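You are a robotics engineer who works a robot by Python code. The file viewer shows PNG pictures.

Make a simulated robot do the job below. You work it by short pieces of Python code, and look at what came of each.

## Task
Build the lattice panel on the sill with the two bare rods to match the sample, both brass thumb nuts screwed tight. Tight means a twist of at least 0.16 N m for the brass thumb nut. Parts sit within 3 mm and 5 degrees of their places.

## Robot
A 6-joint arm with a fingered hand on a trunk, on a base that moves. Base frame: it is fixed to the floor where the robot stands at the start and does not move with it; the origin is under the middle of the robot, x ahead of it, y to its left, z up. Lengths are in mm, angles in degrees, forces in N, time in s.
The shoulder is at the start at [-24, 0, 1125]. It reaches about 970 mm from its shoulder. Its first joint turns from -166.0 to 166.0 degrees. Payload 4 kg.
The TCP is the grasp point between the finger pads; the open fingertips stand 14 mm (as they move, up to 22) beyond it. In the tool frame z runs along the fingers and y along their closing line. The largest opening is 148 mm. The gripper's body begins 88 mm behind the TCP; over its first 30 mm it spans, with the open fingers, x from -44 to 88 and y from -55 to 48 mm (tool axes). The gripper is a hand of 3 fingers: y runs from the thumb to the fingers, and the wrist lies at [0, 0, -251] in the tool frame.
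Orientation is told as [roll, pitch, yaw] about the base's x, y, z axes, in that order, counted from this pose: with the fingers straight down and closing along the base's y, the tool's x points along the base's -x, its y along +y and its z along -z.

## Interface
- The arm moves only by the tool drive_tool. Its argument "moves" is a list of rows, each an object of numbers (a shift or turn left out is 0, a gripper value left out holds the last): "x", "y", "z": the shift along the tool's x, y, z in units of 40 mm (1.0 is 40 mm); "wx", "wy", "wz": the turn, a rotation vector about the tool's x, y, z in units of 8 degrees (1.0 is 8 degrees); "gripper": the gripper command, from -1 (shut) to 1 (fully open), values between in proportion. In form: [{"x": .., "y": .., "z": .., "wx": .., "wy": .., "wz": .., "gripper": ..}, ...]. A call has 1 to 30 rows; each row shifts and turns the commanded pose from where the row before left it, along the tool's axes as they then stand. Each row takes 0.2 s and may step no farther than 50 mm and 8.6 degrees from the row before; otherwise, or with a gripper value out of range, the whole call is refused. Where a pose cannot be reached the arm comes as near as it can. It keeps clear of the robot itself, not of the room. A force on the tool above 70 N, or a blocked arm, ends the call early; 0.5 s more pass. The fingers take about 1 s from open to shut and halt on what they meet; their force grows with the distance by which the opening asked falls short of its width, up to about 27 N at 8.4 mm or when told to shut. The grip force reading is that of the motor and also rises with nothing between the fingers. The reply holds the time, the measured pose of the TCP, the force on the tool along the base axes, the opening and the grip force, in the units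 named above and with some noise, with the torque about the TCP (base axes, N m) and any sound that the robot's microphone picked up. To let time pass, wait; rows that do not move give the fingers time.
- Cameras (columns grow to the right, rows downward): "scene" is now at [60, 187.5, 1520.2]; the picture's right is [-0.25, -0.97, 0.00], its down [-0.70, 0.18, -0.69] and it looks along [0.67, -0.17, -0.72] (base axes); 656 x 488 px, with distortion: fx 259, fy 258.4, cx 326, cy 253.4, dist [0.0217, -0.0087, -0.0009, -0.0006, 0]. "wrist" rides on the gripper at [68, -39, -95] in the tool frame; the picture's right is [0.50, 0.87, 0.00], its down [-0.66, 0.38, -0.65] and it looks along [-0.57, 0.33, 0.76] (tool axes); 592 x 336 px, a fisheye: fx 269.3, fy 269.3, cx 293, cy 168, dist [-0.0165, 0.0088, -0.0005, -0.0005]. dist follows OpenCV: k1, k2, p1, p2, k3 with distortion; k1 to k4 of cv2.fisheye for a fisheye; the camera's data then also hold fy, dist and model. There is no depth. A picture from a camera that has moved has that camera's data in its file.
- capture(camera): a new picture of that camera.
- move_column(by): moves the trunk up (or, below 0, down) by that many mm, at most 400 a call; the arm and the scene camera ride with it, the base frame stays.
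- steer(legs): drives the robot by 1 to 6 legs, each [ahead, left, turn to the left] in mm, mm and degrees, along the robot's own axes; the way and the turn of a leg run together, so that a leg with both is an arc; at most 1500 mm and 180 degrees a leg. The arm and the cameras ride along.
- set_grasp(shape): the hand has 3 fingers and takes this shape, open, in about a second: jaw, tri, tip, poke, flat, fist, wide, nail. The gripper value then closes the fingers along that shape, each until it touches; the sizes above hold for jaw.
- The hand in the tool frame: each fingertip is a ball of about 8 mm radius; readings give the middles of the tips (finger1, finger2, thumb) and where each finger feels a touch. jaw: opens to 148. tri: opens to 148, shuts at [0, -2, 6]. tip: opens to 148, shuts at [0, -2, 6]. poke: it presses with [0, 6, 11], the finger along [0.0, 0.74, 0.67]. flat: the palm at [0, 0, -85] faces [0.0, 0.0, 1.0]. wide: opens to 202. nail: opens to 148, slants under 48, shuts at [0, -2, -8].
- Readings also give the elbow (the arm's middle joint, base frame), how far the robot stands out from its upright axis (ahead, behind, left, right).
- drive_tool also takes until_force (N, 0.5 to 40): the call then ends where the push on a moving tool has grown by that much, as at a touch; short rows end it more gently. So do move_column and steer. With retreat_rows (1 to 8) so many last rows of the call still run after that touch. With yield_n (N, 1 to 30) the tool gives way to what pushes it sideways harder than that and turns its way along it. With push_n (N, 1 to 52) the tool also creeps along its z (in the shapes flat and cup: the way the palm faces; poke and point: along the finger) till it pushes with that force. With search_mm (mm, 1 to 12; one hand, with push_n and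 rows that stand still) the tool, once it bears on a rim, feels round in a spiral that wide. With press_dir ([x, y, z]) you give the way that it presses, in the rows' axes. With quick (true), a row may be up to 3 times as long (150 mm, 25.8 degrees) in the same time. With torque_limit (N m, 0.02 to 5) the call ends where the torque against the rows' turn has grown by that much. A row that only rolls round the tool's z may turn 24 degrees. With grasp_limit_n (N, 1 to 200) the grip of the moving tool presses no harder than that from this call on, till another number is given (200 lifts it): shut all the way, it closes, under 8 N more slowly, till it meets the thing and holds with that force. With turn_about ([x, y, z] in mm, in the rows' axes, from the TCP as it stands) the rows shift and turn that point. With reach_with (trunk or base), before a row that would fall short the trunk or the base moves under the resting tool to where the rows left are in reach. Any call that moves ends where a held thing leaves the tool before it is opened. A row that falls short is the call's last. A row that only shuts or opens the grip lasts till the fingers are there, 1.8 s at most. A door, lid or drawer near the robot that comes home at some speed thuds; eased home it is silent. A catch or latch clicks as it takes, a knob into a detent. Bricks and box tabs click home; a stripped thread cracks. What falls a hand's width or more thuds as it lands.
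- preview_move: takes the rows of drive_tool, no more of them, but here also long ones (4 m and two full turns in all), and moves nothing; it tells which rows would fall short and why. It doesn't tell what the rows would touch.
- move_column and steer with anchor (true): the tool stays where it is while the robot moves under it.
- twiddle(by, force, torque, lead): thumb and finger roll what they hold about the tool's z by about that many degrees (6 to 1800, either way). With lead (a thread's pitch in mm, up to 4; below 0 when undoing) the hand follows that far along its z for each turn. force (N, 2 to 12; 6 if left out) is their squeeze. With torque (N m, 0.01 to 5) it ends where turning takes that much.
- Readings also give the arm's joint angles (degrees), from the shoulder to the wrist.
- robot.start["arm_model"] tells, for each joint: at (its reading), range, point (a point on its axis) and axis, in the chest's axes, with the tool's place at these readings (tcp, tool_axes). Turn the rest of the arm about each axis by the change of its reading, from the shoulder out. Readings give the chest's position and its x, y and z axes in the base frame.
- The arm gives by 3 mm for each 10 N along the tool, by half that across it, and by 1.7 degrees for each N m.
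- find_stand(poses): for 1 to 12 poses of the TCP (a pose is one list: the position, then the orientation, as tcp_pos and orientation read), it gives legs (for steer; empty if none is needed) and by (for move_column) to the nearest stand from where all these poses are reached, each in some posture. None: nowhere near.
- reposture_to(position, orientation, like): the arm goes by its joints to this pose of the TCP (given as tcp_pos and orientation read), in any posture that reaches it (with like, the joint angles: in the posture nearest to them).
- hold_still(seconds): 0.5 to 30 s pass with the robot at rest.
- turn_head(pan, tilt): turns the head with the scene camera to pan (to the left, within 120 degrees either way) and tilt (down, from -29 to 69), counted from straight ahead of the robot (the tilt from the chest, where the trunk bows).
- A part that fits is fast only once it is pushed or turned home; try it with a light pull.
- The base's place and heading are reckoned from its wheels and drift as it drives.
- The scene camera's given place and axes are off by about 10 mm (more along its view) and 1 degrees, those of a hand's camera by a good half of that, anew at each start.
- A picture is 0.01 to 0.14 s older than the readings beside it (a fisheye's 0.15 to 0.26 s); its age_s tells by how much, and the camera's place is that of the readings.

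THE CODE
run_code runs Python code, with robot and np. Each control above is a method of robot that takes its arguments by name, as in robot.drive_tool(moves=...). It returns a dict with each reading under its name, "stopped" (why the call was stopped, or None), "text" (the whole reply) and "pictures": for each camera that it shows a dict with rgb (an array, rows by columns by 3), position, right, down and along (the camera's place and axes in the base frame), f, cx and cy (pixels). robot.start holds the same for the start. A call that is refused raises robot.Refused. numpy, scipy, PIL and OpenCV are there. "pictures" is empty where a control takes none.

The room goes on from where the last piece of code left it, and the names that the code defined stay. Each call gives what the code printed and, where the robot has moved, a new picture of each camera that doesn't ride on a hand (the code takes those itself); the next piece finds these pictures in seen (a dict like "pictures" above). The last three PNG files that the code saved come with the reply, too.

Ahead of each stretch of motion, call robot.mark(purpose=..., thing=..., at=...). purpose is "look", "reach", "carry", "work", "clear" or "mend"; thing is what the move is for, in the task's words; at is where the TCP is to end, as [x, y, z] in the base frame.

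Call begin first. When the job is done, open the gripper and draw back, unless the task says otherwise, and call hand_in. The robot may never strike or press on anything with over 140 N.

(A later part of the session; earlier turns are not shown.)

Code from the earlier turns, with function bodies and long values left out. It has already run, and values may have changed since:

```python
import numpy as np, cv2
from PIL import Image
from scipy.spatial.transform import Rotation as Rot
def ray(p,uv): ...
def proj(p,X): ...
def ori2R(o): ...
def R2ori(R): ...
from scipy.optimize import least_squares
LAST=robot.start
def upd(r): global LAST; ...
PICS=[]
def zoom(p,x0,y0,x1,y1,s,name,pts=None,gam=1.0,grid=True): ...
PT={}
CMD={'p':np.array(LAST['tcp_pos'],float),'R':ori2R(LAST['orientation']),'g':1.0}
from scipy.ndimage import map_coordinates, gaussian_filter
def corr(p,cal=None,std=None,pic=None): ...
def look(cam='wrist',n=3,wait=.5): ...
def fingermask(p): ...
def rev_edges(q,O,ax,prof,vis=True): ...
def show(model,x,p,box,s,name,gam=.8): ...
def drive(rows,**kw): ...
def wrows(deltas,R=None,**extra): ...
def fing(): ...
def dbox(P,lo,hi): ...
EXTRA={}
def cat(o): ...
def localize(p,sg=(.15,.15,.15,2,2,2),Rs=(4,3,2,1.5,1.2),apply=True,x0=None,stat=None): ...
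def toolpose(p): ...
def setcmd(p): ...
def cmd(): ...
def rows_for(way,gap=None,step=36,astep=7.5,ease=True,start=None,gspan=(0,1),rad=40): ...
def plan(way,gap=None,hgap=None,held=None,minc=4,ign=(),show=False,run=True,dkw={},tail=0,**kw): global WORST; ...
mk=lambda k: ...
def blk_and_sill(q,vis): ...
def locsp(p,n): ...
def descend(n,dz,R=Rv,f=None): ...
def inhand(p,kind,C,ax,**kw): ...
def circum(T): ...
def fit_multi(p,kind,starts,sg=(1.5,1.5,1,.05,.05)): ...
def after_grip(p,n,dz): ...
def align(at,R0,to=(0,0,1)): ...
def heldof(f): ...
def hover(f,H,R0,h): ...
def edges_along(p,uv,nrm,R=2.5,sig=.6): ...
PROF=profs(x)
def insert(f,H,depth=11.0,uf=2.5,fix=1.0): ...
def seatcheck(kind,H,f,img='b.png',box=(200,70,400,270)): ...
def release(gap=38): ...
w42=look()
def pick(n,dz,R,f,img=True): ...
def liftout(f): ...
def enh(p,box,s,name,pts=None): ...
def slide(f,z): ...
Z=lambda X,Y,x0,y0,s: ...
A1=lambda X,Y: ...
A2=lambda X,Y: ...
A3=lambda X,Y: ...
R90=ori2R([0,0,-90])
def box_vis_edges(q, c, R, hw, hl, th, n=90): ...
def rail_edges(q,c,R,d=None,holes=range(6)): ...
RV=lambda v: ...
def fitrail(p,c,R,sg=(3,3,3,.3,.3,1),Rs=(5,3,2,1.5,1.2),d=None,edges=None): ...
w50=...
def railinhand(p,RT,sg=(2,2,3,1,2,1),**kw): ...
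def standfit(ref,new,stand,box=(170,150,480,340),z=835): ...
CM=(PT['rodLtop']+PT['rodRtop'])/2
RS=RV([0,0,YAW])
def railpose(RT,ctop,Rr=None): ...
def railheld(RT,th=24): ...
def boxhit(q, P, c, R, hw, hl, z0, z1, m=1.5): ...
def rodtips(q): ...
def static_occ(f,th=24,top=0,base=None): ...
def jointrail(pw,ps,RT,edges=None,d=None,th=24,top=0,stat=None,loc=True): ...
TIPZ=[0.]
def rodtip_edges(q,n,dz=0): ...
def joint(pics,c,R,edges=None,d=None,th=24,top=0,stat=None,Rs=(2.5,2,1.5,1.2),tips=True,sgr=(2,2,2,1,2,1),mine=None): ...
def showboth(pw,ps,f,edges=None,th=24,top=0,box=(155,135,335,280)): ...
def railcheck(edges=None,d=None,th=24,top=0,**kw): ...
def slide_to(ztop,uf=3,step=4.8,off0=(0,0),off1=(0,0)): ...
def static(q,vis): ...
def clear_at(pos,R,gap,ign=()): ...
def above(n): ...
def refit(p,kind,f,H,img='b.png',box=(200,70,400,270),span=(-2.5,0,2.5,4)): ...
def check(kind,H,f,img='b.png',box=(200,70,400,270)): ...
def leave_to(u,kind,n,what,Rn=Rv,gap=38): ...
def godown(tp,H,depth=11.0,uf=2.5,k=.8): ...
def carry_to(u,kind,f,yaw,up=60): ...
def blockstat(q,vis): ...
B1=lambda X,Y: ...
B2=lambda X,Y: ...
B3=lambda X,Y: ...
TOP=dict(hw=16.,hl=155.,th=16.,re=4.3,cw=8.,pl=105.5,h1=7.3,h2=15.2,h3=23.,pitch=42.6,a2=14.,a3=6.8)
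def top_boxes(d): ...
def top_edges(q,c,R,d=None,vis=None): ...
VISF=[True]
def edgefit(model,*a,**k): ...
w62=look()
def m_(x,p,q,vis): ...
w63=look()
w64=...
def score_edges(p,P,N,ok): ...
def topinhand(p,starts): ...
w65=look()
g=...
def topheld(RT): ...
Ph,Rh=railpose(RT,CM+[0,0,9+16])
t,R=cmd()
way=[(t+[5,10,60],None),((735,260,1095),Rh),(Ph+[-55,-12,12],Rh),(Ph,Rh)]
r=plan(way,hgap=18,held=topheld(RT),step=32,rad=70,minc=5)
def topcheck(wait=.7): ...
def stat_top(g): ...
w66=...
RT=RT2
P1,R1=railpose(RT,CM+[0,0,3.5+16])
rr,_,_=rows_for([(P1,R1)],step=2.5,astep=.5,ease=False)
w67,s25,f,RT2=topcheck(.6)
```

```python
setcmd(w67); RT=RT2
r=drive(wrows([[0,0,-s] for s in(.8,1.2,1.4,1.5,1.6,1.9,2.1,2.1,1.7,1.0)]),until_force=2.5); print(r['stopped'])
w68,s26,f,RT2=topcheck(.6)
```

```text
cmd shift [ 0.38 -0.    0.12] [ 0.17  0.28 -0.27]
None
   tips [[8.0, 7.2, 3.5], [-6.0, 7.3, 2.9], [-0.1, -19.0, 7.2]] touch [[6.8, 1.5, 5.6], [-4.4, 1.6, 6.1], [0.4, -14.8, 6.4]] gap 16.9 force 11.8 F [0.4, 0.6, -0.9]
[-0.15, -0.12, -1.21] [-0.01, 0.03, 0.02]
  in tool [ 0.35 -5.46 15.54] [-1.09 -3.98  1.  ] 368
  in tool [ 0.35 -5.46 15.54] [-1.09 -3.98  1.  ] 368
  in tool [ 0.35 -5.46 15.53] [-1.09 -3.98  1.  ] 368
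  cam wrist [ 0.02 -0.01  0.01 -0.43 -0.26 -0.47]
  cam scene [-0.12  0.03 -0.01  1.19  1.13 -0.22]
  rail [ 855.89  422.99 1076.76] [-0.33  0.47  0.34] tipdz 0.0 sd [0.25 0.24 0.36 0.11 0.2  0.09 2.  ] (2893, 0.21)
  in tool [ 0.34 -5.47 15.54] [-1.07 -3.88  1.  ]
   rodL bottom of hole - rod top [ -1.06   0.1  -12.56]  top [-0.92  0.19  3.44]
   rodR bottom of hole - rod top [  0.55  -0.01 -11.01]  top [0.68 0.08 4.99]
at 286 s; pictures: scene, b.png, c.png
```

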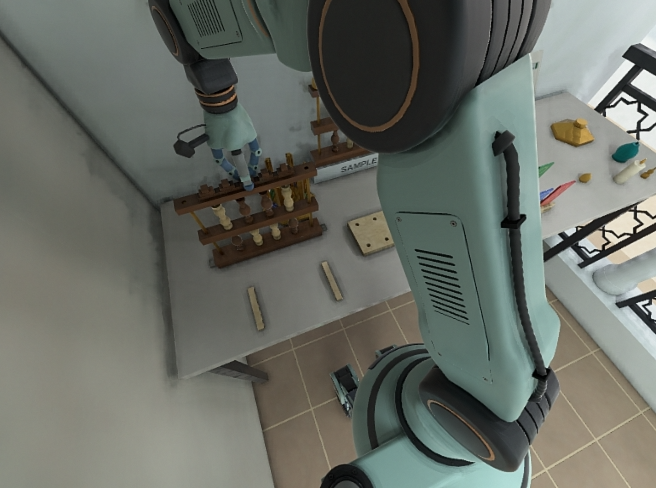

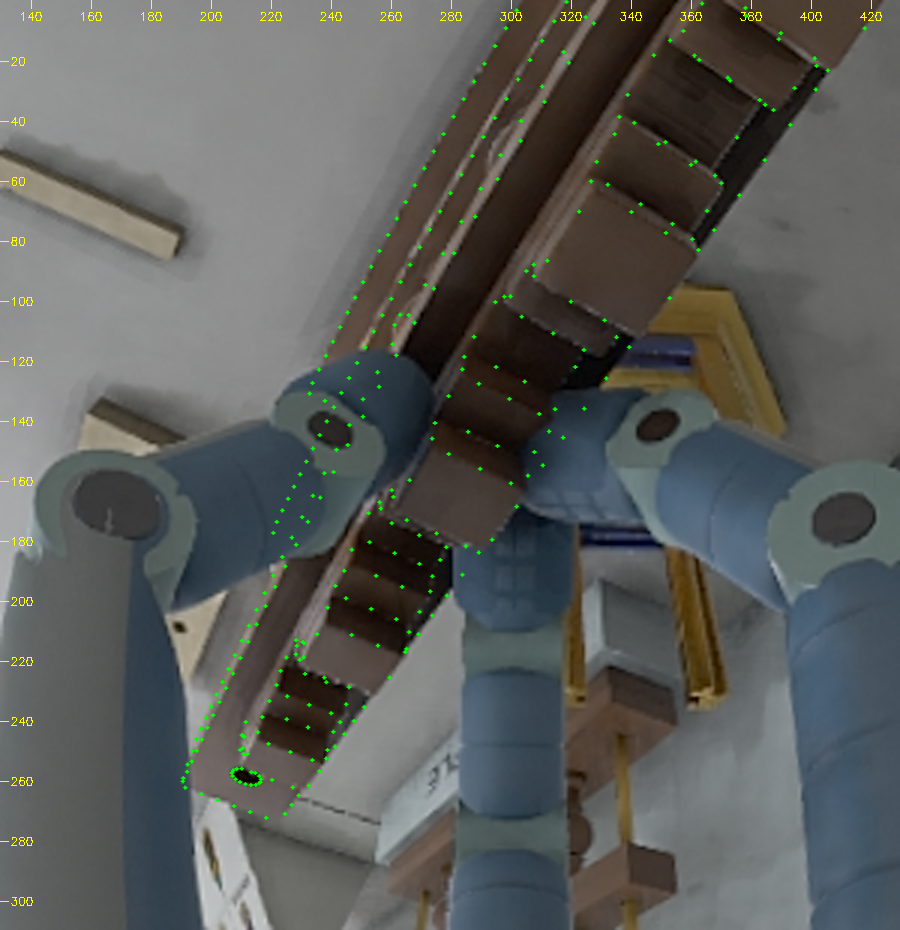

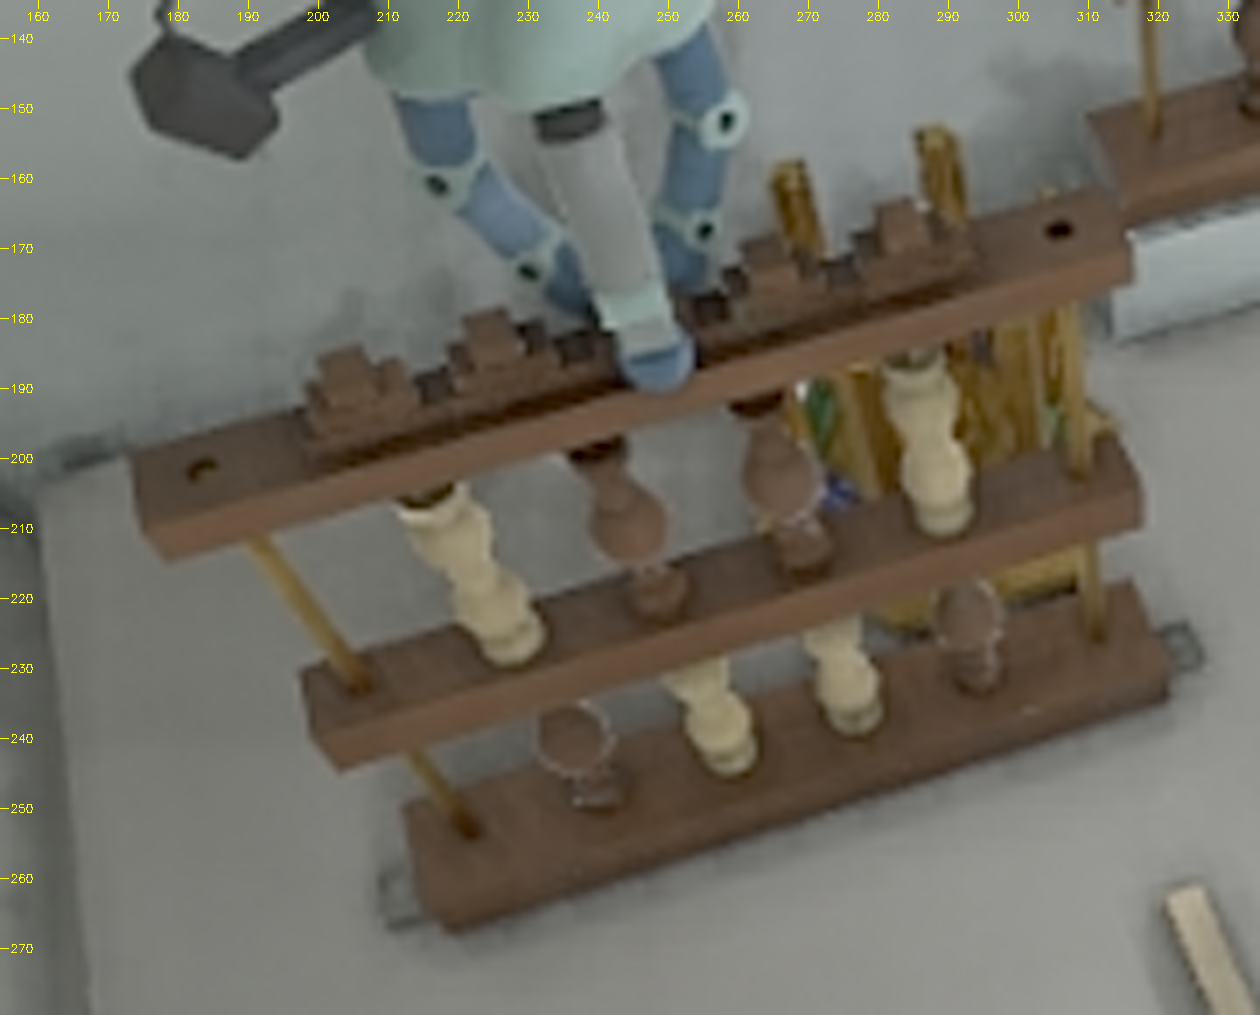

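```python
setcmd(w68); RT=RT2
r=slide_to(1060.6-1.0,uf=4,step=1.7,off0=(.4,.3),off1=(.5,.2))
w69,s27,f,RT2=topcheck(.6)
```

```text
cmd shift [-0.27  0.03 -0.09] [ 0.01 -0.03 -0.01]
12
stop None
   tips [[8.0, 7.2, 3.5], [-5.9, 7.8, 4.3], [-0.1, -19.0, 7.2]] touch [[6.7, 1.5, 4.0], [-5.1, 2.3, 5.6], [-0.1, -14.5, 5.8]] gap 17.1 force 12.2 F [0.3, 0.5, -1.6]
   tips [[8.0, 7.2, 3.5], [-5.9, 7.8, 4.3], [-0.1, -19.0, 7.2]] touch [[6.7, 1.6, 4.6], [-5.4, 2.2, 6.4], [-0.5, -14.8, 5.2]] gap 17.1 force 11.9 F [0.2, -0.2, -1.1]
[-0.19, -0.35, -1.21] [-0.01, 0.0, 0.01]
  in tool [ 0.36 -5.5  15.75] [-1.1  -3.44  0.86] 356
  in tool [ 0.35 -5.5  15.76] [-1.11 -3.43  0.86] 357
  in tool [ 0.36 -5.5  15.75] [-1.09 -3.45  0.86] 356
  cam wrist [ 0.02 -0.04 -0.07  1.02  1.3   0.06]
  cam scene [-0.08  0.04  0.    1.65  0.64 -0.69]
  rail [ 856.84  423.29 1059.92] [-0.13  0.25  0.08] tipdz 0.81 sd [0.18 0.23 0.35 0.11 0.2  0.09 0.46] (2846, 0.22)
  in tool [ 0.36 -5.5  15.74] [-1.1  -3.4   0.86]
   rodL bottom of hole - rod top [  0.56   0.45 -28.92]  top [  0.63   0.48 -12.92]
   rodR bottom of hole - rod top [  0.95   0.35 -28.34]  top [  1.02   0.38 -12.34]
at 289 s; pictures: scene, b.png, c.png
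```

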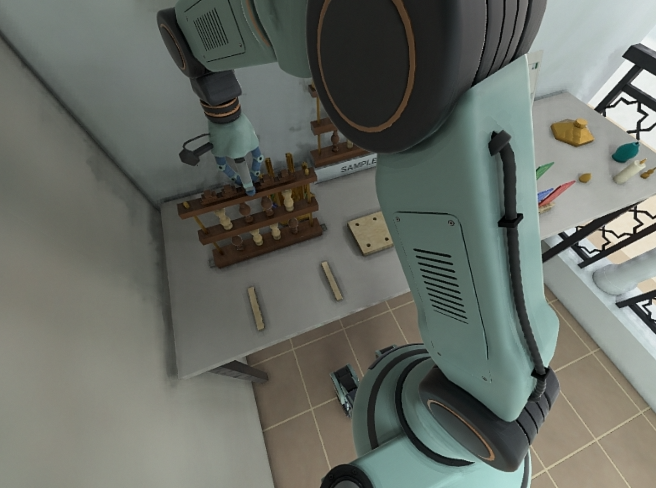

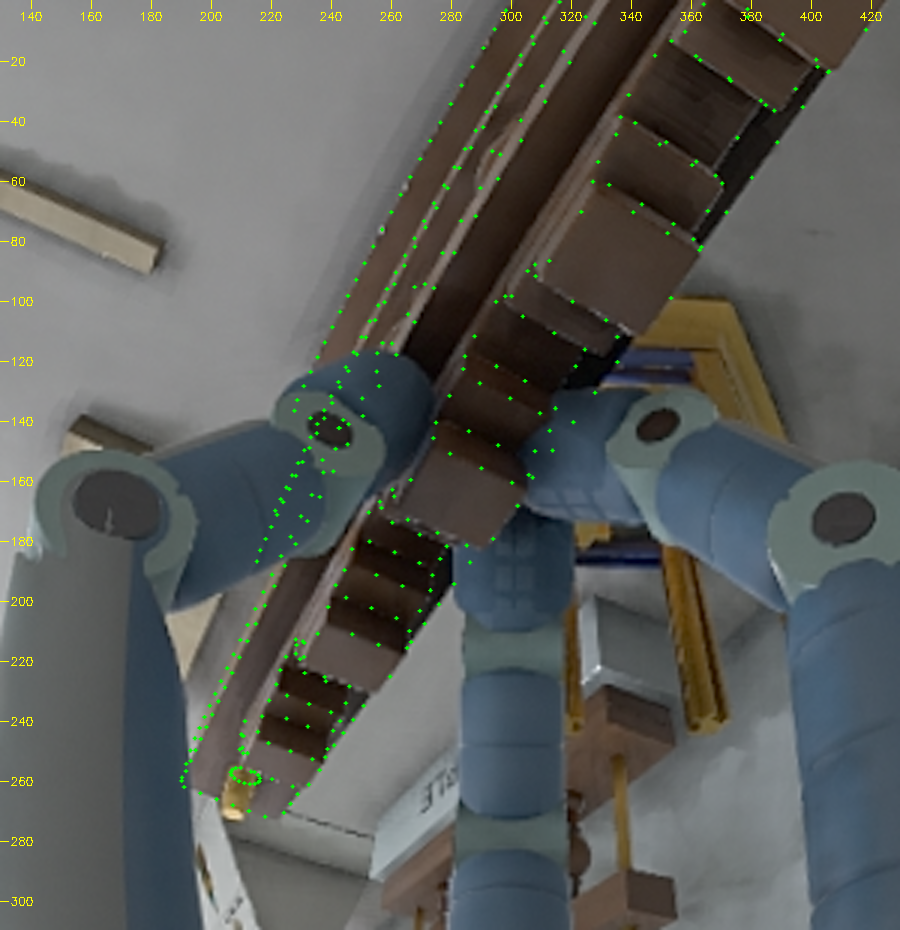

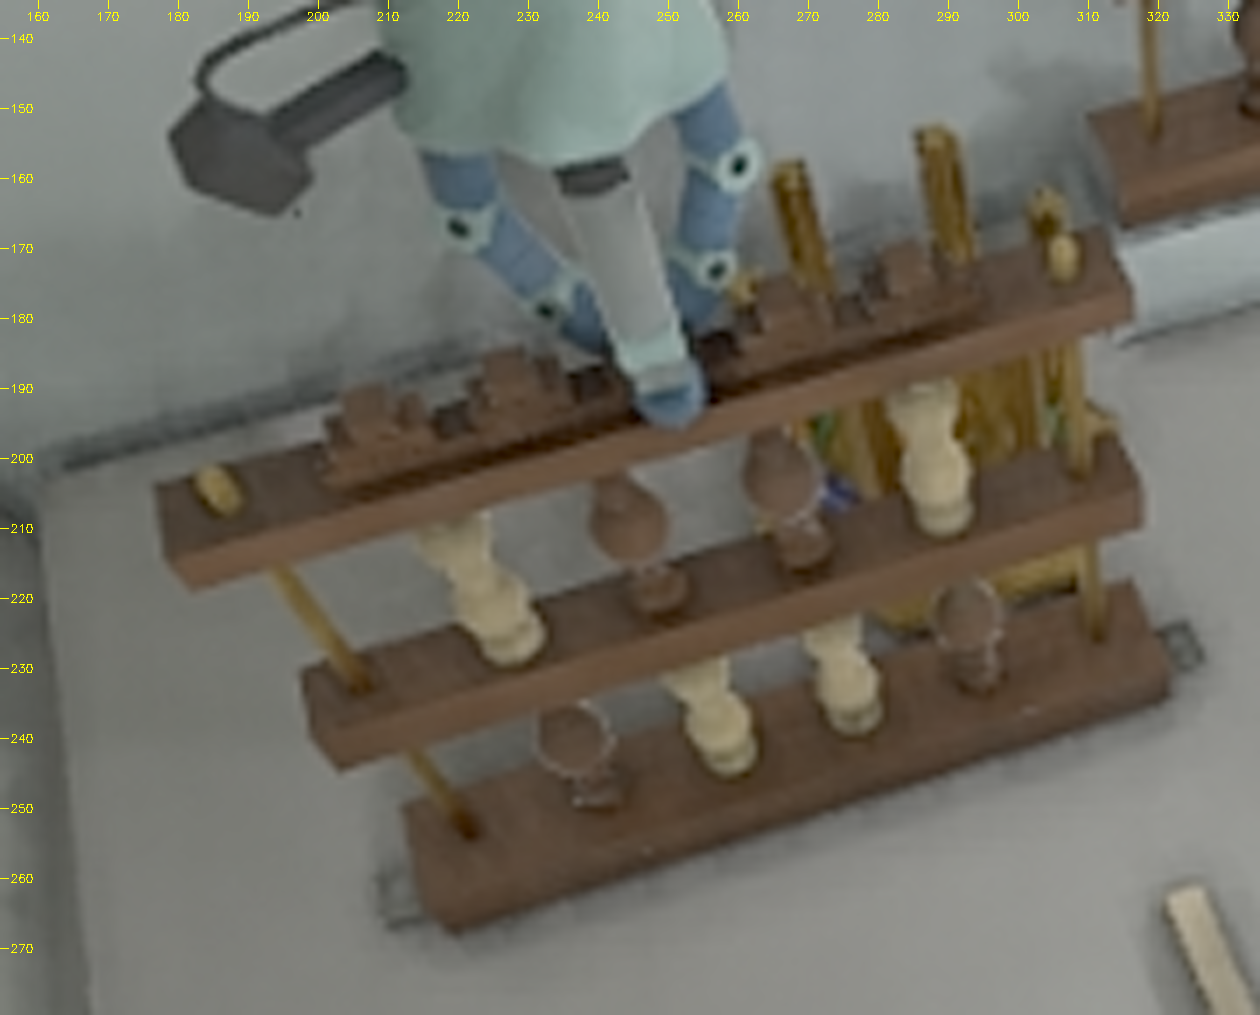

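```python
setcmd(w69); RT=RT2
r=drive(wrows([[0,0,-s] for s in(.5,.6,.6,.5)]),until_force=3); print(r['stopped'])
w70,s28,f,RT2=topcheck(.5)
```

```text
cmd shift [0.31 0.26 0.55] [-0.11 -0.23  0.22]
stopped in row 3: the force on the tool changed by as much as was asked; the commanded pose now lies on the row's line, as far along as the tool got
   tips [[8.0, 7.2, 3.5], [-5.9, 7.8, 4.3], [-0.1, -19.0, 7.2]] touch [[7.3, 2.6, 5.3], [-5.1, 2.1, 5.4], [-0.2, -14.6, 5.7]] gap 17.1 force 11.9 F [0.9, 0.1, -0.3]
[0.04, 0.07, 0.47] [0.0, -0.04, -0.01]
  in tool [ 0.33 -5.53 15.6 ] [-1.08 -3.38  0.89] 361
  in tool [ 0.32 -5.53 15.6 ] [-1.08 -3.38  0.89] 361
  in tool [ 0.33 -5.53 15.6 ] [-1.08 -3.38  0.89] 361
  cam wrist [ 0.   -0.06 -0.09  0.92  1.22  0.21]
  cam scene [-0.08  0.03 -0.    1.58  0.67 -0.72]
  rail [ 856.75  423.17 1060.03] [-0.11  0.28  0.1 ] tipdz 0.9 sd [0.19 0.23 0.36 0.11 0.2  0.09 0.46] (2851, 0.23)
  in tool [ 0.33 -5.53 15.59] [-1.09 -3.35  0.89]
   rodL bottom of hole - rod top [  0.43   0.34 -28.78]  top [  0.51   0.37 -12.78]
   rodR bottom of hole - rod top [  0.89   0.24 -28.25]  top [  0.97   0.27 -12.25]
at 291 s; pictures: scene, b.png, c.png
```

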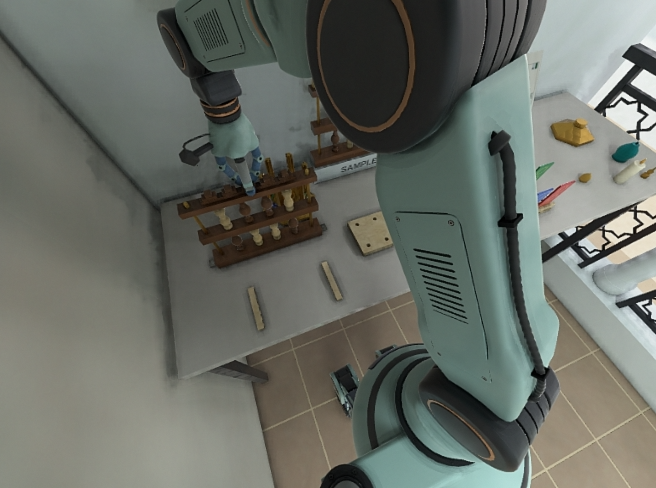

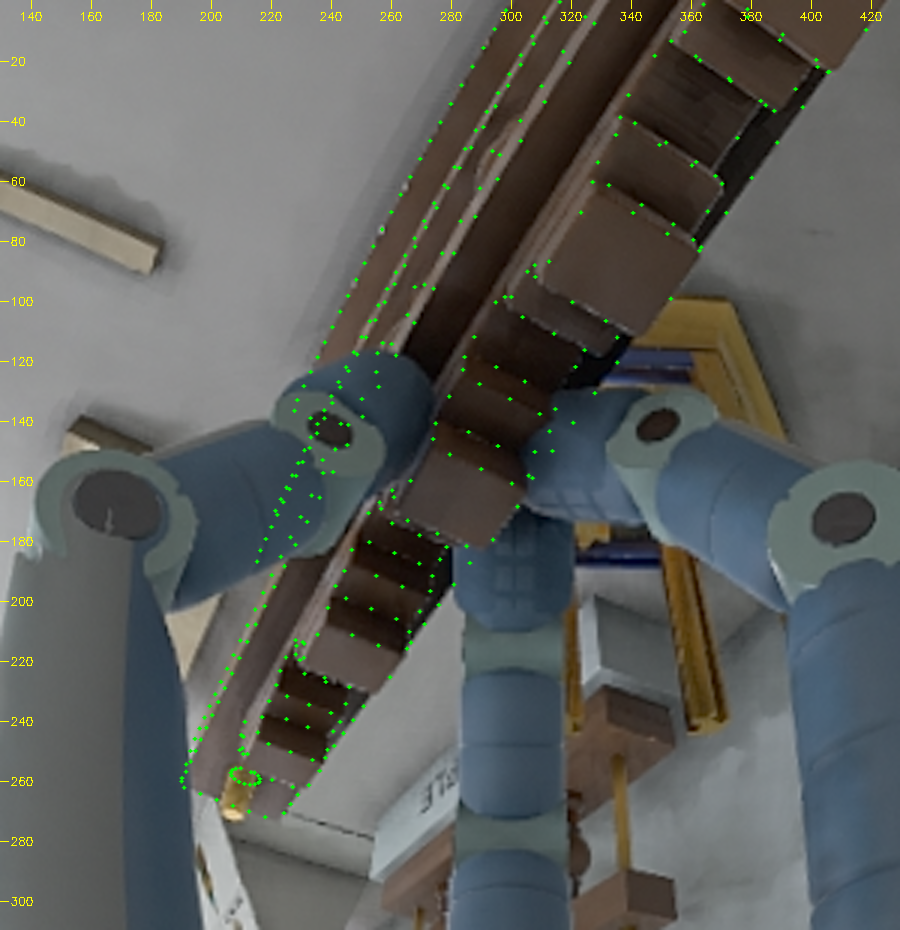

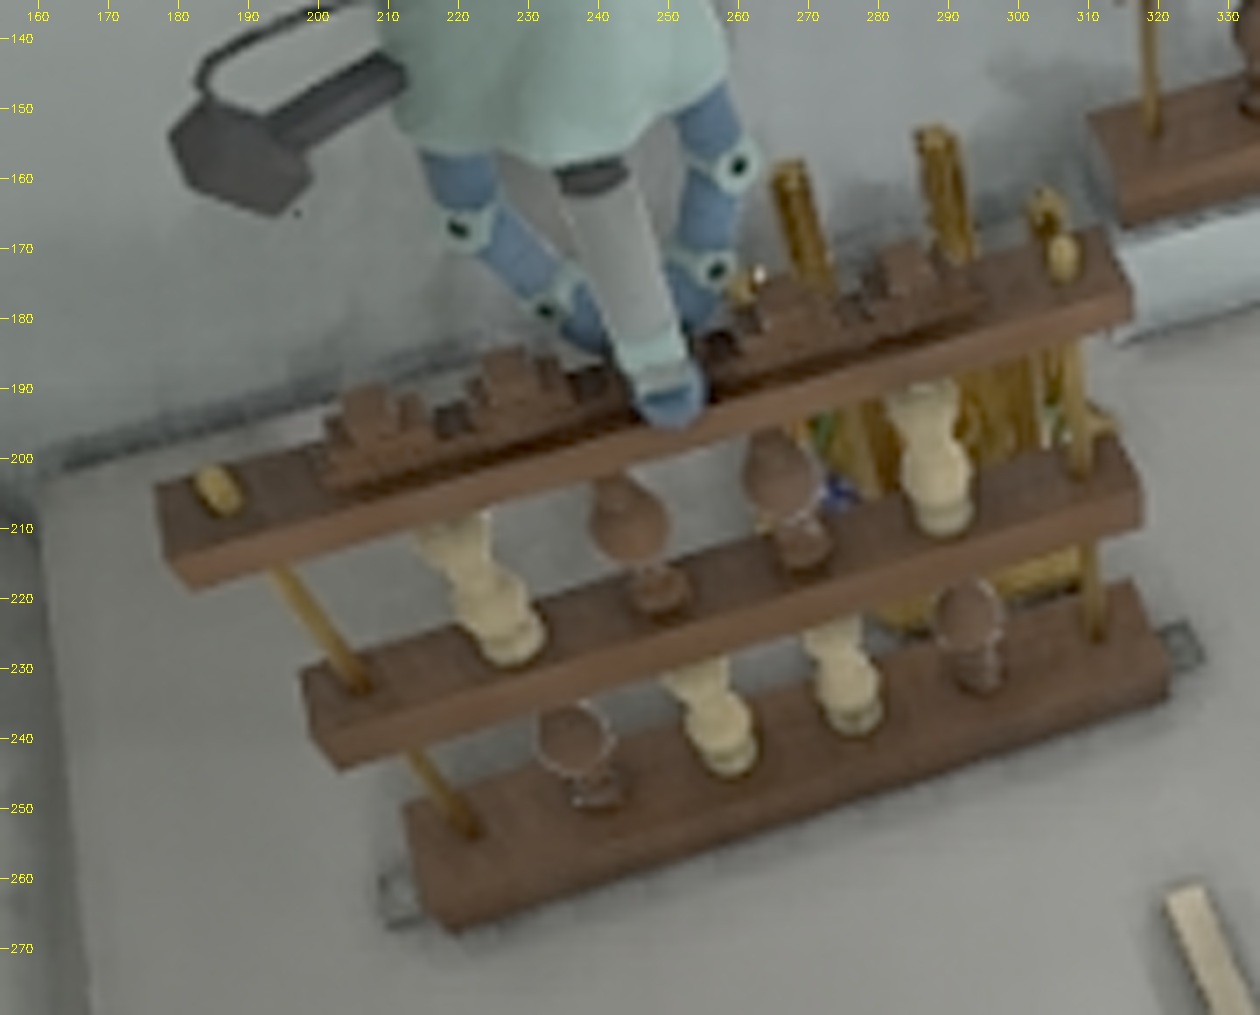

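```python
setcmd(w70); TRAIL=dict(c=np.array([856.7,423.2,1060.1]),R=RS.copy())
robot.mark(purpose='clear',thing='top rail',at=[862,423,1115])
release(44)
ims=[]
for pp in (w62,w63,w65,PICS[88],PICS[89],PICS[90],PICS[103],w42):
    q=corr(pp); uv=proj(q,[[794,-124,835]])[0]; print(pp['id'],q['position'].round(0),uv.round(0))
    c=zoom(pp,uv[0]-28,uv[1]-30,uv[0]+28,uv[1]+30,6,None,gam=.8); c2=np.zeros((366,342,3),np.uint8); c2[:c.shape[0],:c.shape[1]]=c[:366,:342]; ims.append(c2)
Image.fromarray(np.vstack([np.hstack(ims[:4]),np.hstack(ims[4:])])).save('a.png')
for k,pp in enumerate(PICS):
    if pp['cam']=='wrist':
        q=corr(pp); uv=proj(q,[[794,-124,835],[696,-665,835],[1070,170,1145],[1070,-100,1145]]); ins=((uv[:,0]>20)&(uv[:,0]<570)&(uv[:,1]>5)&(uv[:,1]<330))
        if ins[2:].any() or (ins[0] and q['position'][2]<940): print(k,q['position'].round(0),uv.round(0).tolist())
zoom(w50,60,210,130,290,10,'b.png',gam=.8)
```

```text
cmd shift [0.92 1.17 0.24] [ 0.   -0.06 -0.09]
   tips [[24.6, 15.2, 6.4], [-25.9, 15.6, 5.7], [-0.3, -30.1, 6.0]] touch None gap 44.0 force 0.0 F [0.4, -0.3, -0.6]
109 [625.  75. 984.] [340. 257.]
111 [625.  73. 951.] [343. 280.]
113 [623.  75. 998.] [339. 245.]
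88 [ 727.  -29. 1056.] [182.  62.]
89 [ 728.  -29. 1011.] [162.  81.]
90 [ 728.  -29. 1012.] [163.  81.]
103 [ 649.   32. 1013.] [132. 162.]
49 [ 648.   80. 1056.] [ 90. 152.]
1 [ 615.   43. 1352.] [[172.0, 24.0], [19.0, -61.0], [229.0, 282.0], [91.0, 231.0]]
4 [ 246. -187. 1352.] [[211.0, 184.0], [52.0, 85.0], [260.0, 336.0], [177.0, 318.0]]
30 [758. 495. 987.] [[499.0, 319.0], [539.0, 333.0], [514.0, 47.0], [548.0, 131.0]]
31 [757. 496. 974.] [[504.0, 316.0], [542.0, 331.0], [518.0, 42.0], [551.0, 127.0]]
32 [758. 497. 962.] [[510.0, 314.0], [545.0, 330.0], [523.0, 38.0], [555.0, 124.0]]
33 [719. 497. 975.] [[499.0, 301.0], [539.0, 322.0], [504.0, 35.0], [541.0, 118.0]]
34 [739. 208. 969.] [[552.0, -51.0], [617.0, 36.0], [269.0, 322.0], [628.0, -131.0]]
35 [743. 219. 939.] [[574.0, 16.0], [604.0, 100.0], [257.0, 212.0], [724.0, -48.0]]
36 [744. 216. 938.] [[574.0, 16.0], [604.0, 101.0], [242.0, 230.0], [723.0, -47.0]]
37 [744. 216. 957.] [[565.0, -6.0], [609.0, 81.0], [254.0, 239.0], [698.0, -82.0]]
38 [772. 420. 978.] [[470.0, 246.0], [515.0, 248.0], [420.0, -50.0], [479.0, 41.0]]
39 [773. 420. 980.] [[469.0, 247.0], [514.0, 248.0], [420.0, -50.0], [478.0, 41.0]]
40 [773. 420. 972.] [[475.0, 242.0], [518.0, 245.0], [425.0, -57.0], [483.0, 35.0]]
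41 [772. 420. 959.] [[479.0, 237.0], [520.0, 242.0], [428.0, -63.0], [485.0, 30.0]]
42 [735. 435. 973.] [[466.0, 226.0], [513.0, 236.0], [412.0, -54.0], [472.0, 31.0]]
at 292 s; pictures: scene, a.png, b.png
```

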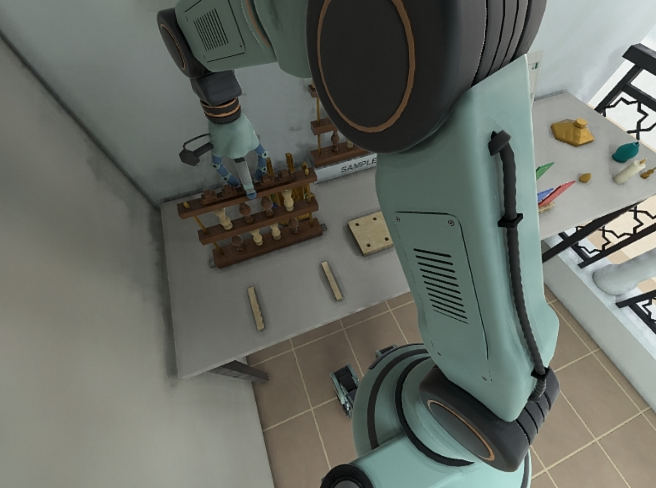

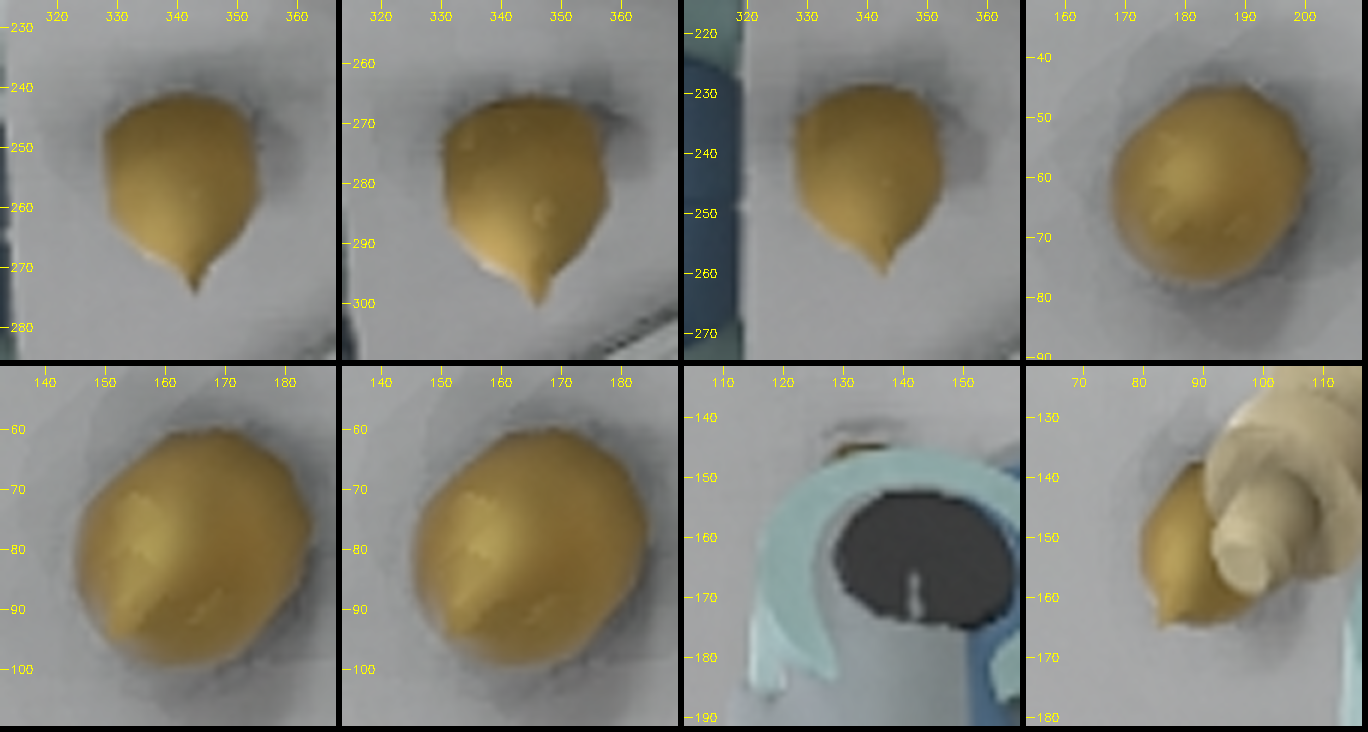

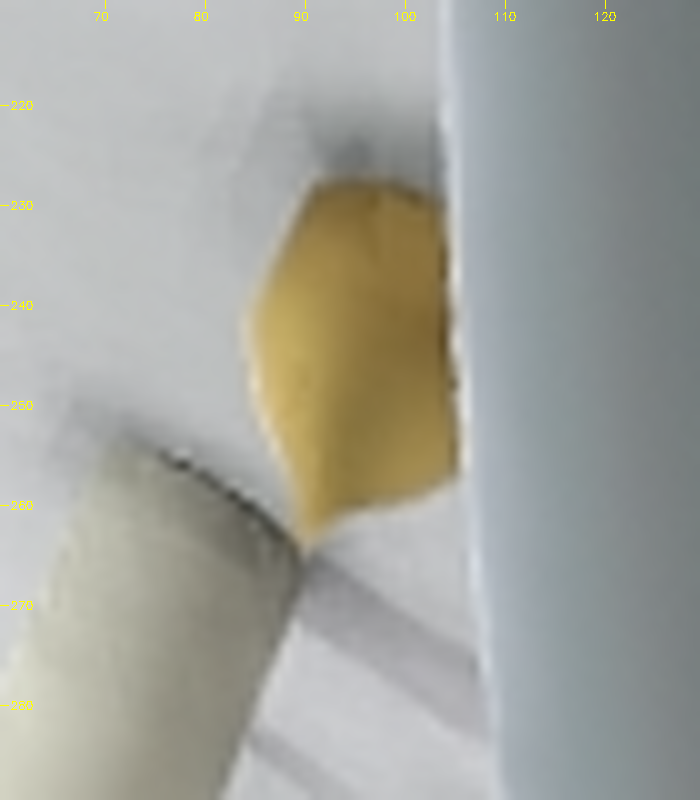

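```python
def nut_contour(p,uv,rad,thr=None,up=4):
    x0,y0=int(max(0,uv[0]-rad)),int(max(0,uv[1]-rad)); c=p['f32'][y0:int(uv[1]+rad),x0:int(uv[0]+rad)]
    c=cv2.resize(c,None,fx=up,fy=up,interpolation=cv2.INTER_CUBIC); ch=(c[...,0]+c[...,1])/2-c[...,2]
    # level: half of the nearby inside value
    m0=ch>max(18,.3*np.percentile(ch,97)); n,lab=cv2.connectedComponents(m0.astype(np.uint8)); k=lab[int((uv[1]-y0)*up),int((uv[0]-x0)*up)]; m0=lab==k
    ins=cv2.erode(m0.astype(np.uint8),np.ones((4*up+1,)*2)).astype(np.float32); loc=cv2.GaussianBlur(ch*ins,(0,0),2.5*up)/np.maximum(cv2.GaussianBlur(ins,(0,0),2.5*up),1e-6)
    m=(ch>.5*loc)&(cv2.dilate(m0.astype(np.uint8),np.ones((2*up+1,)*2))>0)
    cs=max(cv2.findContours(m.astype(np.uint8),cv2.RETR_EXTERNAL,cv2.CHAIN_APPROX_NONE)[0],key=len)[:,0][::3]
    return (cs+.5)/up-.5+[x0,y0]
def sd_rev(rho,h,pr):
    # signed distance to the solid with outline pr [(r,h),...] from the base's centre to the tip
    D=np.full(rho.shape,1e9)
    for a,b in zip(pr[:-1],pr[1:]):
        e=b-a; s=np.clip(((rho-a[0])*e[0]+(h-a[1])*e[1])/(e@e+1e-9),0,1); D=np.minimum(D,np.hypot(rho-a[0]-s*e[0],h-a[1]-s*e[1]))
    ins=(h>0)&(rho<np.interp(h,pr[1:,1],pr[1:,0],right=0)); return np.where(ins,-D,D)
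def sil_res(q,uv,O,ax,pr):
    d=ray(q,uv); t0=(O+ax*15-q['position'])@d.T; s=np.arange(-30,30,.25); Q=q['position']+d[:,None]*(t0[:,None]+s)[...,None]-O; h=Q@ax
    return sd_rev(np.linalg.norm(Q-h[...,None]*ax,axis=2),h,pr).min(1)
views=[w62,w63,w65,PICS[88],PICS[89]]; CT=[]
for pp in views: uv=proj(corr(pp),[[794.5,-124,833]])[0]; CT.append(nut_contour(pp,uv,32))
def mkpr(x): return np.array([(0,0),(x[0],0),(x[1],x[2]),(x[3],x[4]),(x[5],x[6]),(x[7],x[8]),(0.01,x[9])])
x0=np.r_[12.5,12.5,15,11,20,7,25,2.5,29.5,35, 794.5,-124, np.zeros(3*len(views))]
def fn(x):
    return np.concatenate([sil_res(corr(pp),c,np.r_[x[10:12],820.8]+x[12+3*i:15+3*i],np.array([0,0,1.]),mkpr(x))/.3 for i,(pp,c) in enumerate(zip(views,CT))]+[x[12:]/.25,(x[:10]-x0[:10])/2])
s=least_squares(fn,x0,loss='soft_l1',diff_step=None,max_nfev=25); print(s.x.round(1),np.median(np.abs(s.fun))*.3); NPR=mkpr(s.x); PT['nut1']=np.r_[s.x[10:12],820.8]
ims=[]
for pp,c in zip(views,CT):
    uv=c.mean(0); im=zoom(pp,uv[0]-22,uv[1]-25,uv[0]+22,uv[1]+25,6,None,gam=.8,pts=c[::2]); c2=np.zeros((306,270,3),np.uint8); c2[:im.shape[0],:im.shape[1]]=im[:306,:270]; ims.append(c2)
Image.fromarray(np.hstack(ims)).save('a.png')
```

```text
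[  13.2   13.7   13.4   12.4   16.6    8.5   22.2    3.4   26.9   32.4  796.1 -124.6    0.1   -0.1    1.7    0.1   -0.1    3.7    0.9    0.7    0.    -0.3
   -0.1   -0.4   -0.5    0.     0.1] 0.13600862719215448
at 292 s; pictures: a.png
```

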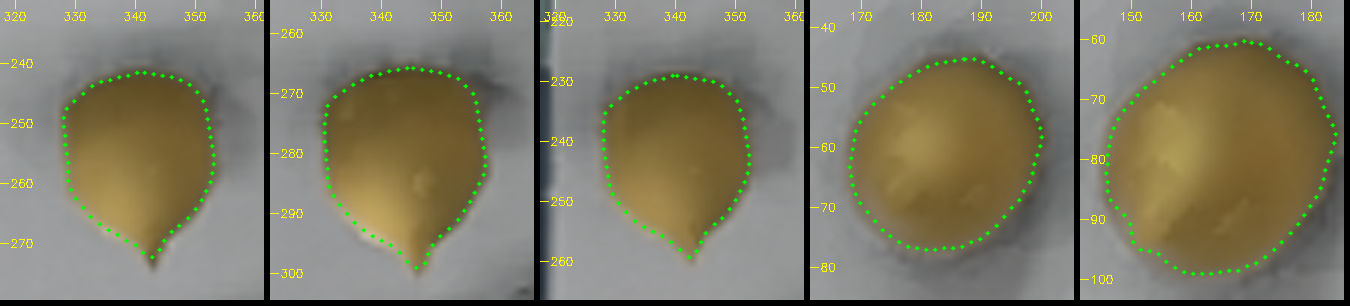

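```python
EXTRA['toprail']=lambda P:np.minimum.reduce([dbox((P-TRAIL['c'])@RS,(-w,y-l,z0),(w,y+l,z1)) for y,w,l,z0,z1 in top_boxes(TOP)])
static_mid=static
def static(q,vis):
    P,N,ok=static_mid(q,vis)
    if vis: ok=ok&~boxhit(q,P,TRAIL['c'],RS,16,155,-16,0,1.0)&~boxhit(q,P,TRAIL['c'],RS,8,106,0,23,1)
    old=VISF[0]; VISF[0]=vis; o=top_edges(q,TRAIL['c'],RS); VISF[0]=old
    P2,N2,ok2=o; ok2=ok2&(np.minimum(np.hypot(*(P2-PT['rodL'])[:,:2].T),np.hypot(*(P2-PT['rodR'])[:,:2].T))>6)
    return cat([(P,N,ok),(P2,N2,ok2)]+[rodtip_edges(q,n,TIPZ[0]) for n in BARE for _ in range(2)])
BARE=['rodL','rodR']; TIPZ[0]=0.3
t,R=cmd()
r=plan([(t+[0,0,42],None)],hgap=44,step=20,minc=0)
if r:
    r=upd(robot.set_grasp(shape='tip')); print(r['text']); CMD['g']=1.
    w71=look(); s29=look('scene',n=6,wait=0); localize(w71); setcmd(w71)
    zoom(w71,0,0,592,336,2,'a.png',gam=.7); zoom(s29,155,135,335,280,7,'c.png',gam=.65)
    R0_=ori2R([0,0,0]); Pn=PT['nut1']+[0,0,16.5]
    way=[((815,330,1125),None),((790,120,1040),ori2R([0,0,-45])),(Pn+[0,35,90],R0_),(Pn+[0,0,45],R0_)]
    plan(way,gap=46,hgap=148,step=40,rad=50,run=False,gspan=(0,.4)); print(clear_at(Pn,R0_,46))
```

```text
[(3.7, 'toprail', 'finger', 1), (15.4, 's_u3', 'finger', 1), (16.6, 's_u2', 'finger', 1), (46.4, 's_u4', 'finger', 1)] end q [-20.  23.  76.  -0.  77.  22.]
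ran 4 rows; stop None [-20.1, 23.1, 0.0, 76.3, -0.4, 76.5, 22.1]
t: 294.3
tcp_pos: [863.9, 426.3, 1116.7]
orientation: [-3.6, 1.0, -91.0]
wrist_force: [0.3, -0.7, 0.3]
torque: [0.03, 0.01, 0.0]
finger_gap: 137.6
finger_force: 0.0
shape: tip
fingertips: [[69.7, 39.5, 6.5], [-69.0, 39.5, 6.0], [-0.3, -81.2, 6.2]]
joint angles: [-20.1, 23.1, 0.0, 76.3, -0.4, 76.5, 22.1]
elbow: [559.8, 294.7, 1429.1]
trunk travel left (down, up): [-275.0, 42.0]
robot x, y, heading: [371.6, 229.8, 1.2]
stands out: [561.0, 278.0, 351.0, 260.0]
chest position: [318.4, 231.0, 1128.5]
chest axes: [[0.9911, 0.0166, -0.1322], [-0.0168, 0.9999, 0.0], [0.1322, 0.0022, 0.9912]]
head pan, tilt: [-22.1, 60.1]
loc 124 [ 0.15 -0.15 -0.02  0.4   0.42  1.15] [0.11 0.05 0.04 0.17 0.27 0.34] (679, 0.24)
cmd shift [ 0.31 -0.54  0.17] [ 0.15 -0.02 -0.01]
[(10.1, 'toprail', 'finger', 5), (30.1, 'rodR', 'finger', 3), (34.5, 's_u4', 'finger', 5), (38.9, 'block', 'finger', 18)] end q [  39.   41.   88.    7.   45. -133.]
NOT RUN 18 10.1 every row is in reach
fingertips at the last pose, as now bent (base frame): [[726.0, -81.0, 878.0], [867.0, -81.0, 877.0], [798.0, -204.0, 878.0]]
[(1.8, 'table'), (40.3, 'block')]
at 295 s; pictures: scene, a.png, c.png
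```

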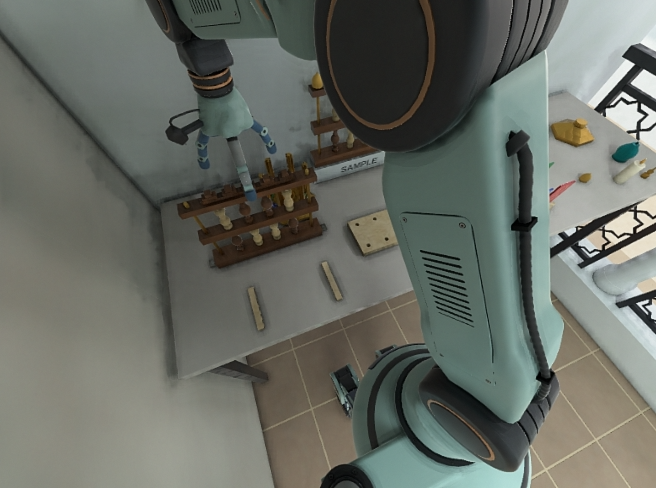

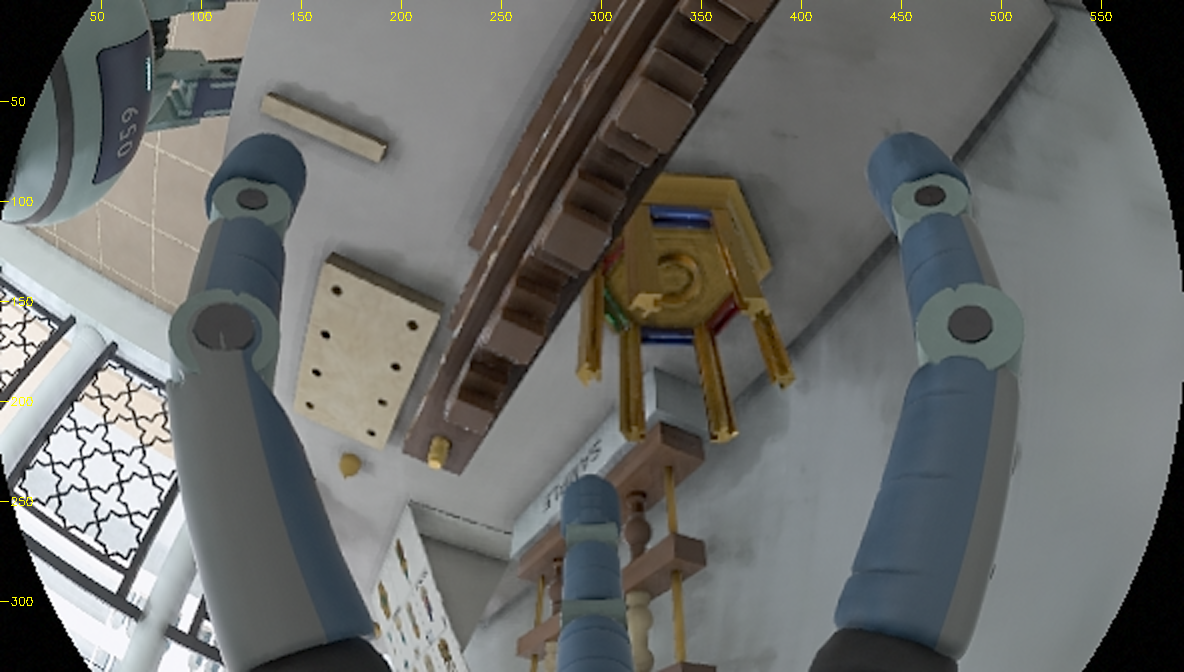

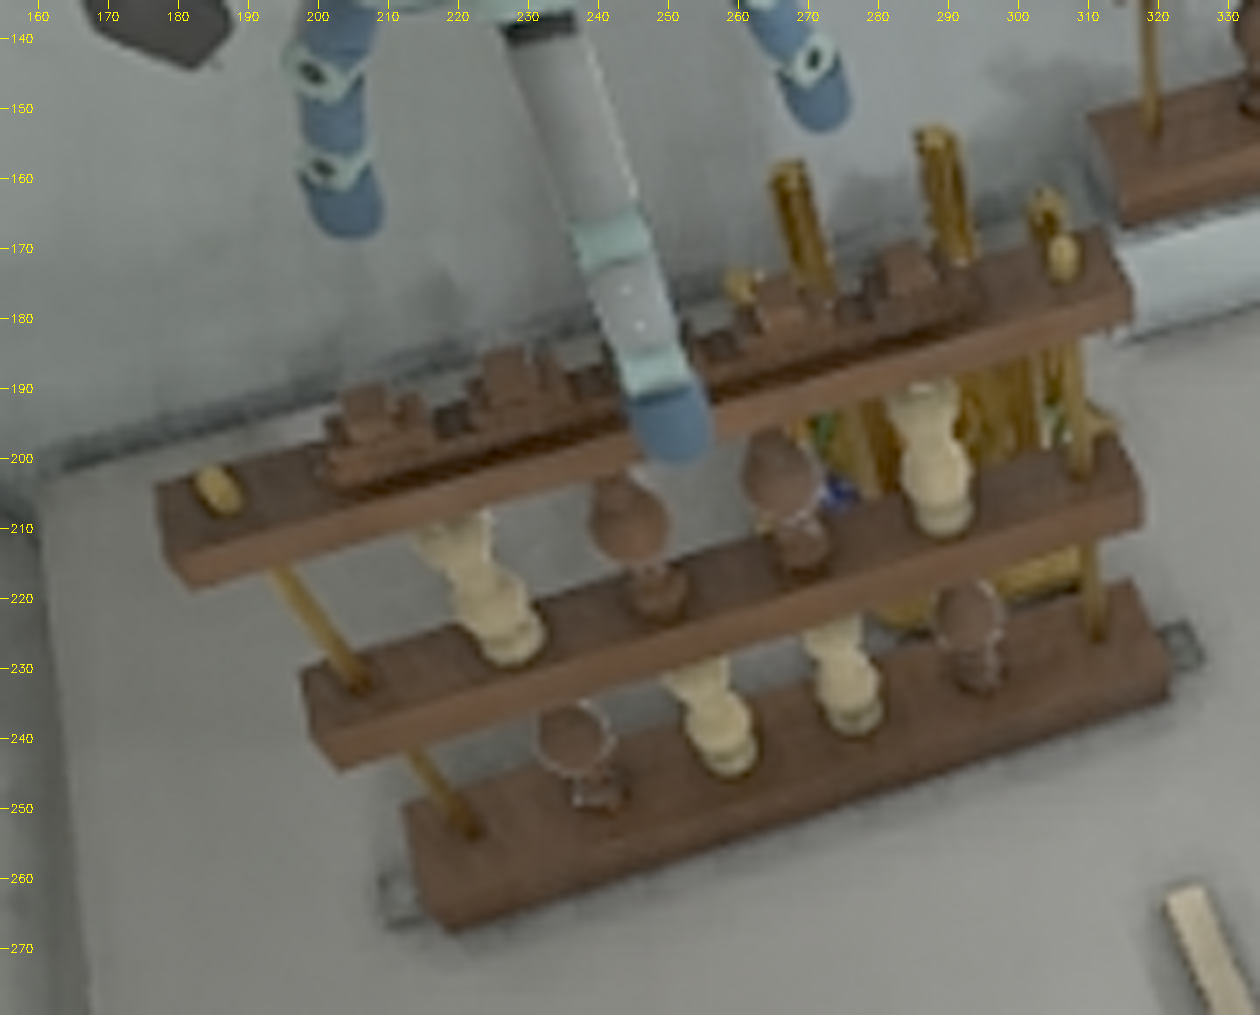

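```python
robot.mark(purpose='reach',thing='brass thumb nut',at=Pn.round(0).tolist())
way=[((805,280,1130),ori2R([0,0,-72])),((790,110,1035),ori2R([0,0,-40])),(Pn+[0,35,90],R0_),(Pn+[0,0,42],R0_)]
r=plan(way,gap=46,hgap=148,step=40,rad=50,gspan=(0,.4))
w72=look(); localize(w72,stat=blockstat,sg=(.1,.1,.1,2,2,.7)); setcmd(w72); fing()
hh=np.arange(0,32.6,.4); rr_=gaussian_filter(np.interp(hh,NPR[1:,1],NPR[1:,0]),1.5,mode='nearest'); PROF['N']=(hh,rr_,[(0,NPR[1,0]),(32.4,.3)])
def fitnut(p,O,ax=(0,0,1),sg=(3,3,.01,.001,.001),Rs=(5,3,2,1.5,1.2)):
    ax=np.array(ax,float)/np.linalg.norm(ax); u=np.cross(ax,[0,1,0]); u/=np.linalg.norm(u); v=np.cross(ax,u); x0=np.r_[O,0,0]
    def A_(x): a=ax+x[3]*u+x[4]*v; return a/np.linalg.norm(a)
    m=lambda x,p,q,vis:rev_edges(q,x[:3],A_(x),PROF['N'],vis)
    x,sd,inf,T=edgefit(m,x0,lambda x:(x-x0)/np.array(sg),p if isinstance(p,list) else [p],Rs=Rs); print('nut',x[:3].round(2),A_(x).round(3),sd.round(2),inf)
    return dict(O=x[:3],ax=A_(x),x=x,m=m)
g=fitnut(w72,PT['nut1']); show(g['m'],g['x'],w72,(230,50,370,190),7,'a.png',gam=.8)
```

```text
[(25.3, 'toprail', 'finger', 3), (36.7, 'block', 'finger', 18), (41.3, 'rodR', 'finger', 3), (43.8, 'table', 'finger', 18)] end q [  39.   42.   88.    7.   45. -133.]
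ran 18 rows; stop None [39.2, 41.3, 0.0, 88.6, 6.7, 44.4, -133.1]
loc 126 [ 0.09 -0.    0.01  1.19  0.76  0.15] [0.09 0.06 0.06 0.36 0.48 0.51] (160, 0.25)
cmd shift [-3.13  0.39  0.03] [-0.2   0.08 -0.31]
   tips [[26.9, 15.7, 5.4], [-27.4, 16.0, 6.6], [-0.1, -31.1, 6.6]] touch None gap 45.7 force 0.0 F [0.4, 0.2, -0.3]
nut [ 796.14 -122.39  820.8 ] [0.001 0.    1.   ] [0.18 0.14 0.02 0.   0.  ] (79, 0.33)
at 299 s; pictures: scene, a.png
```

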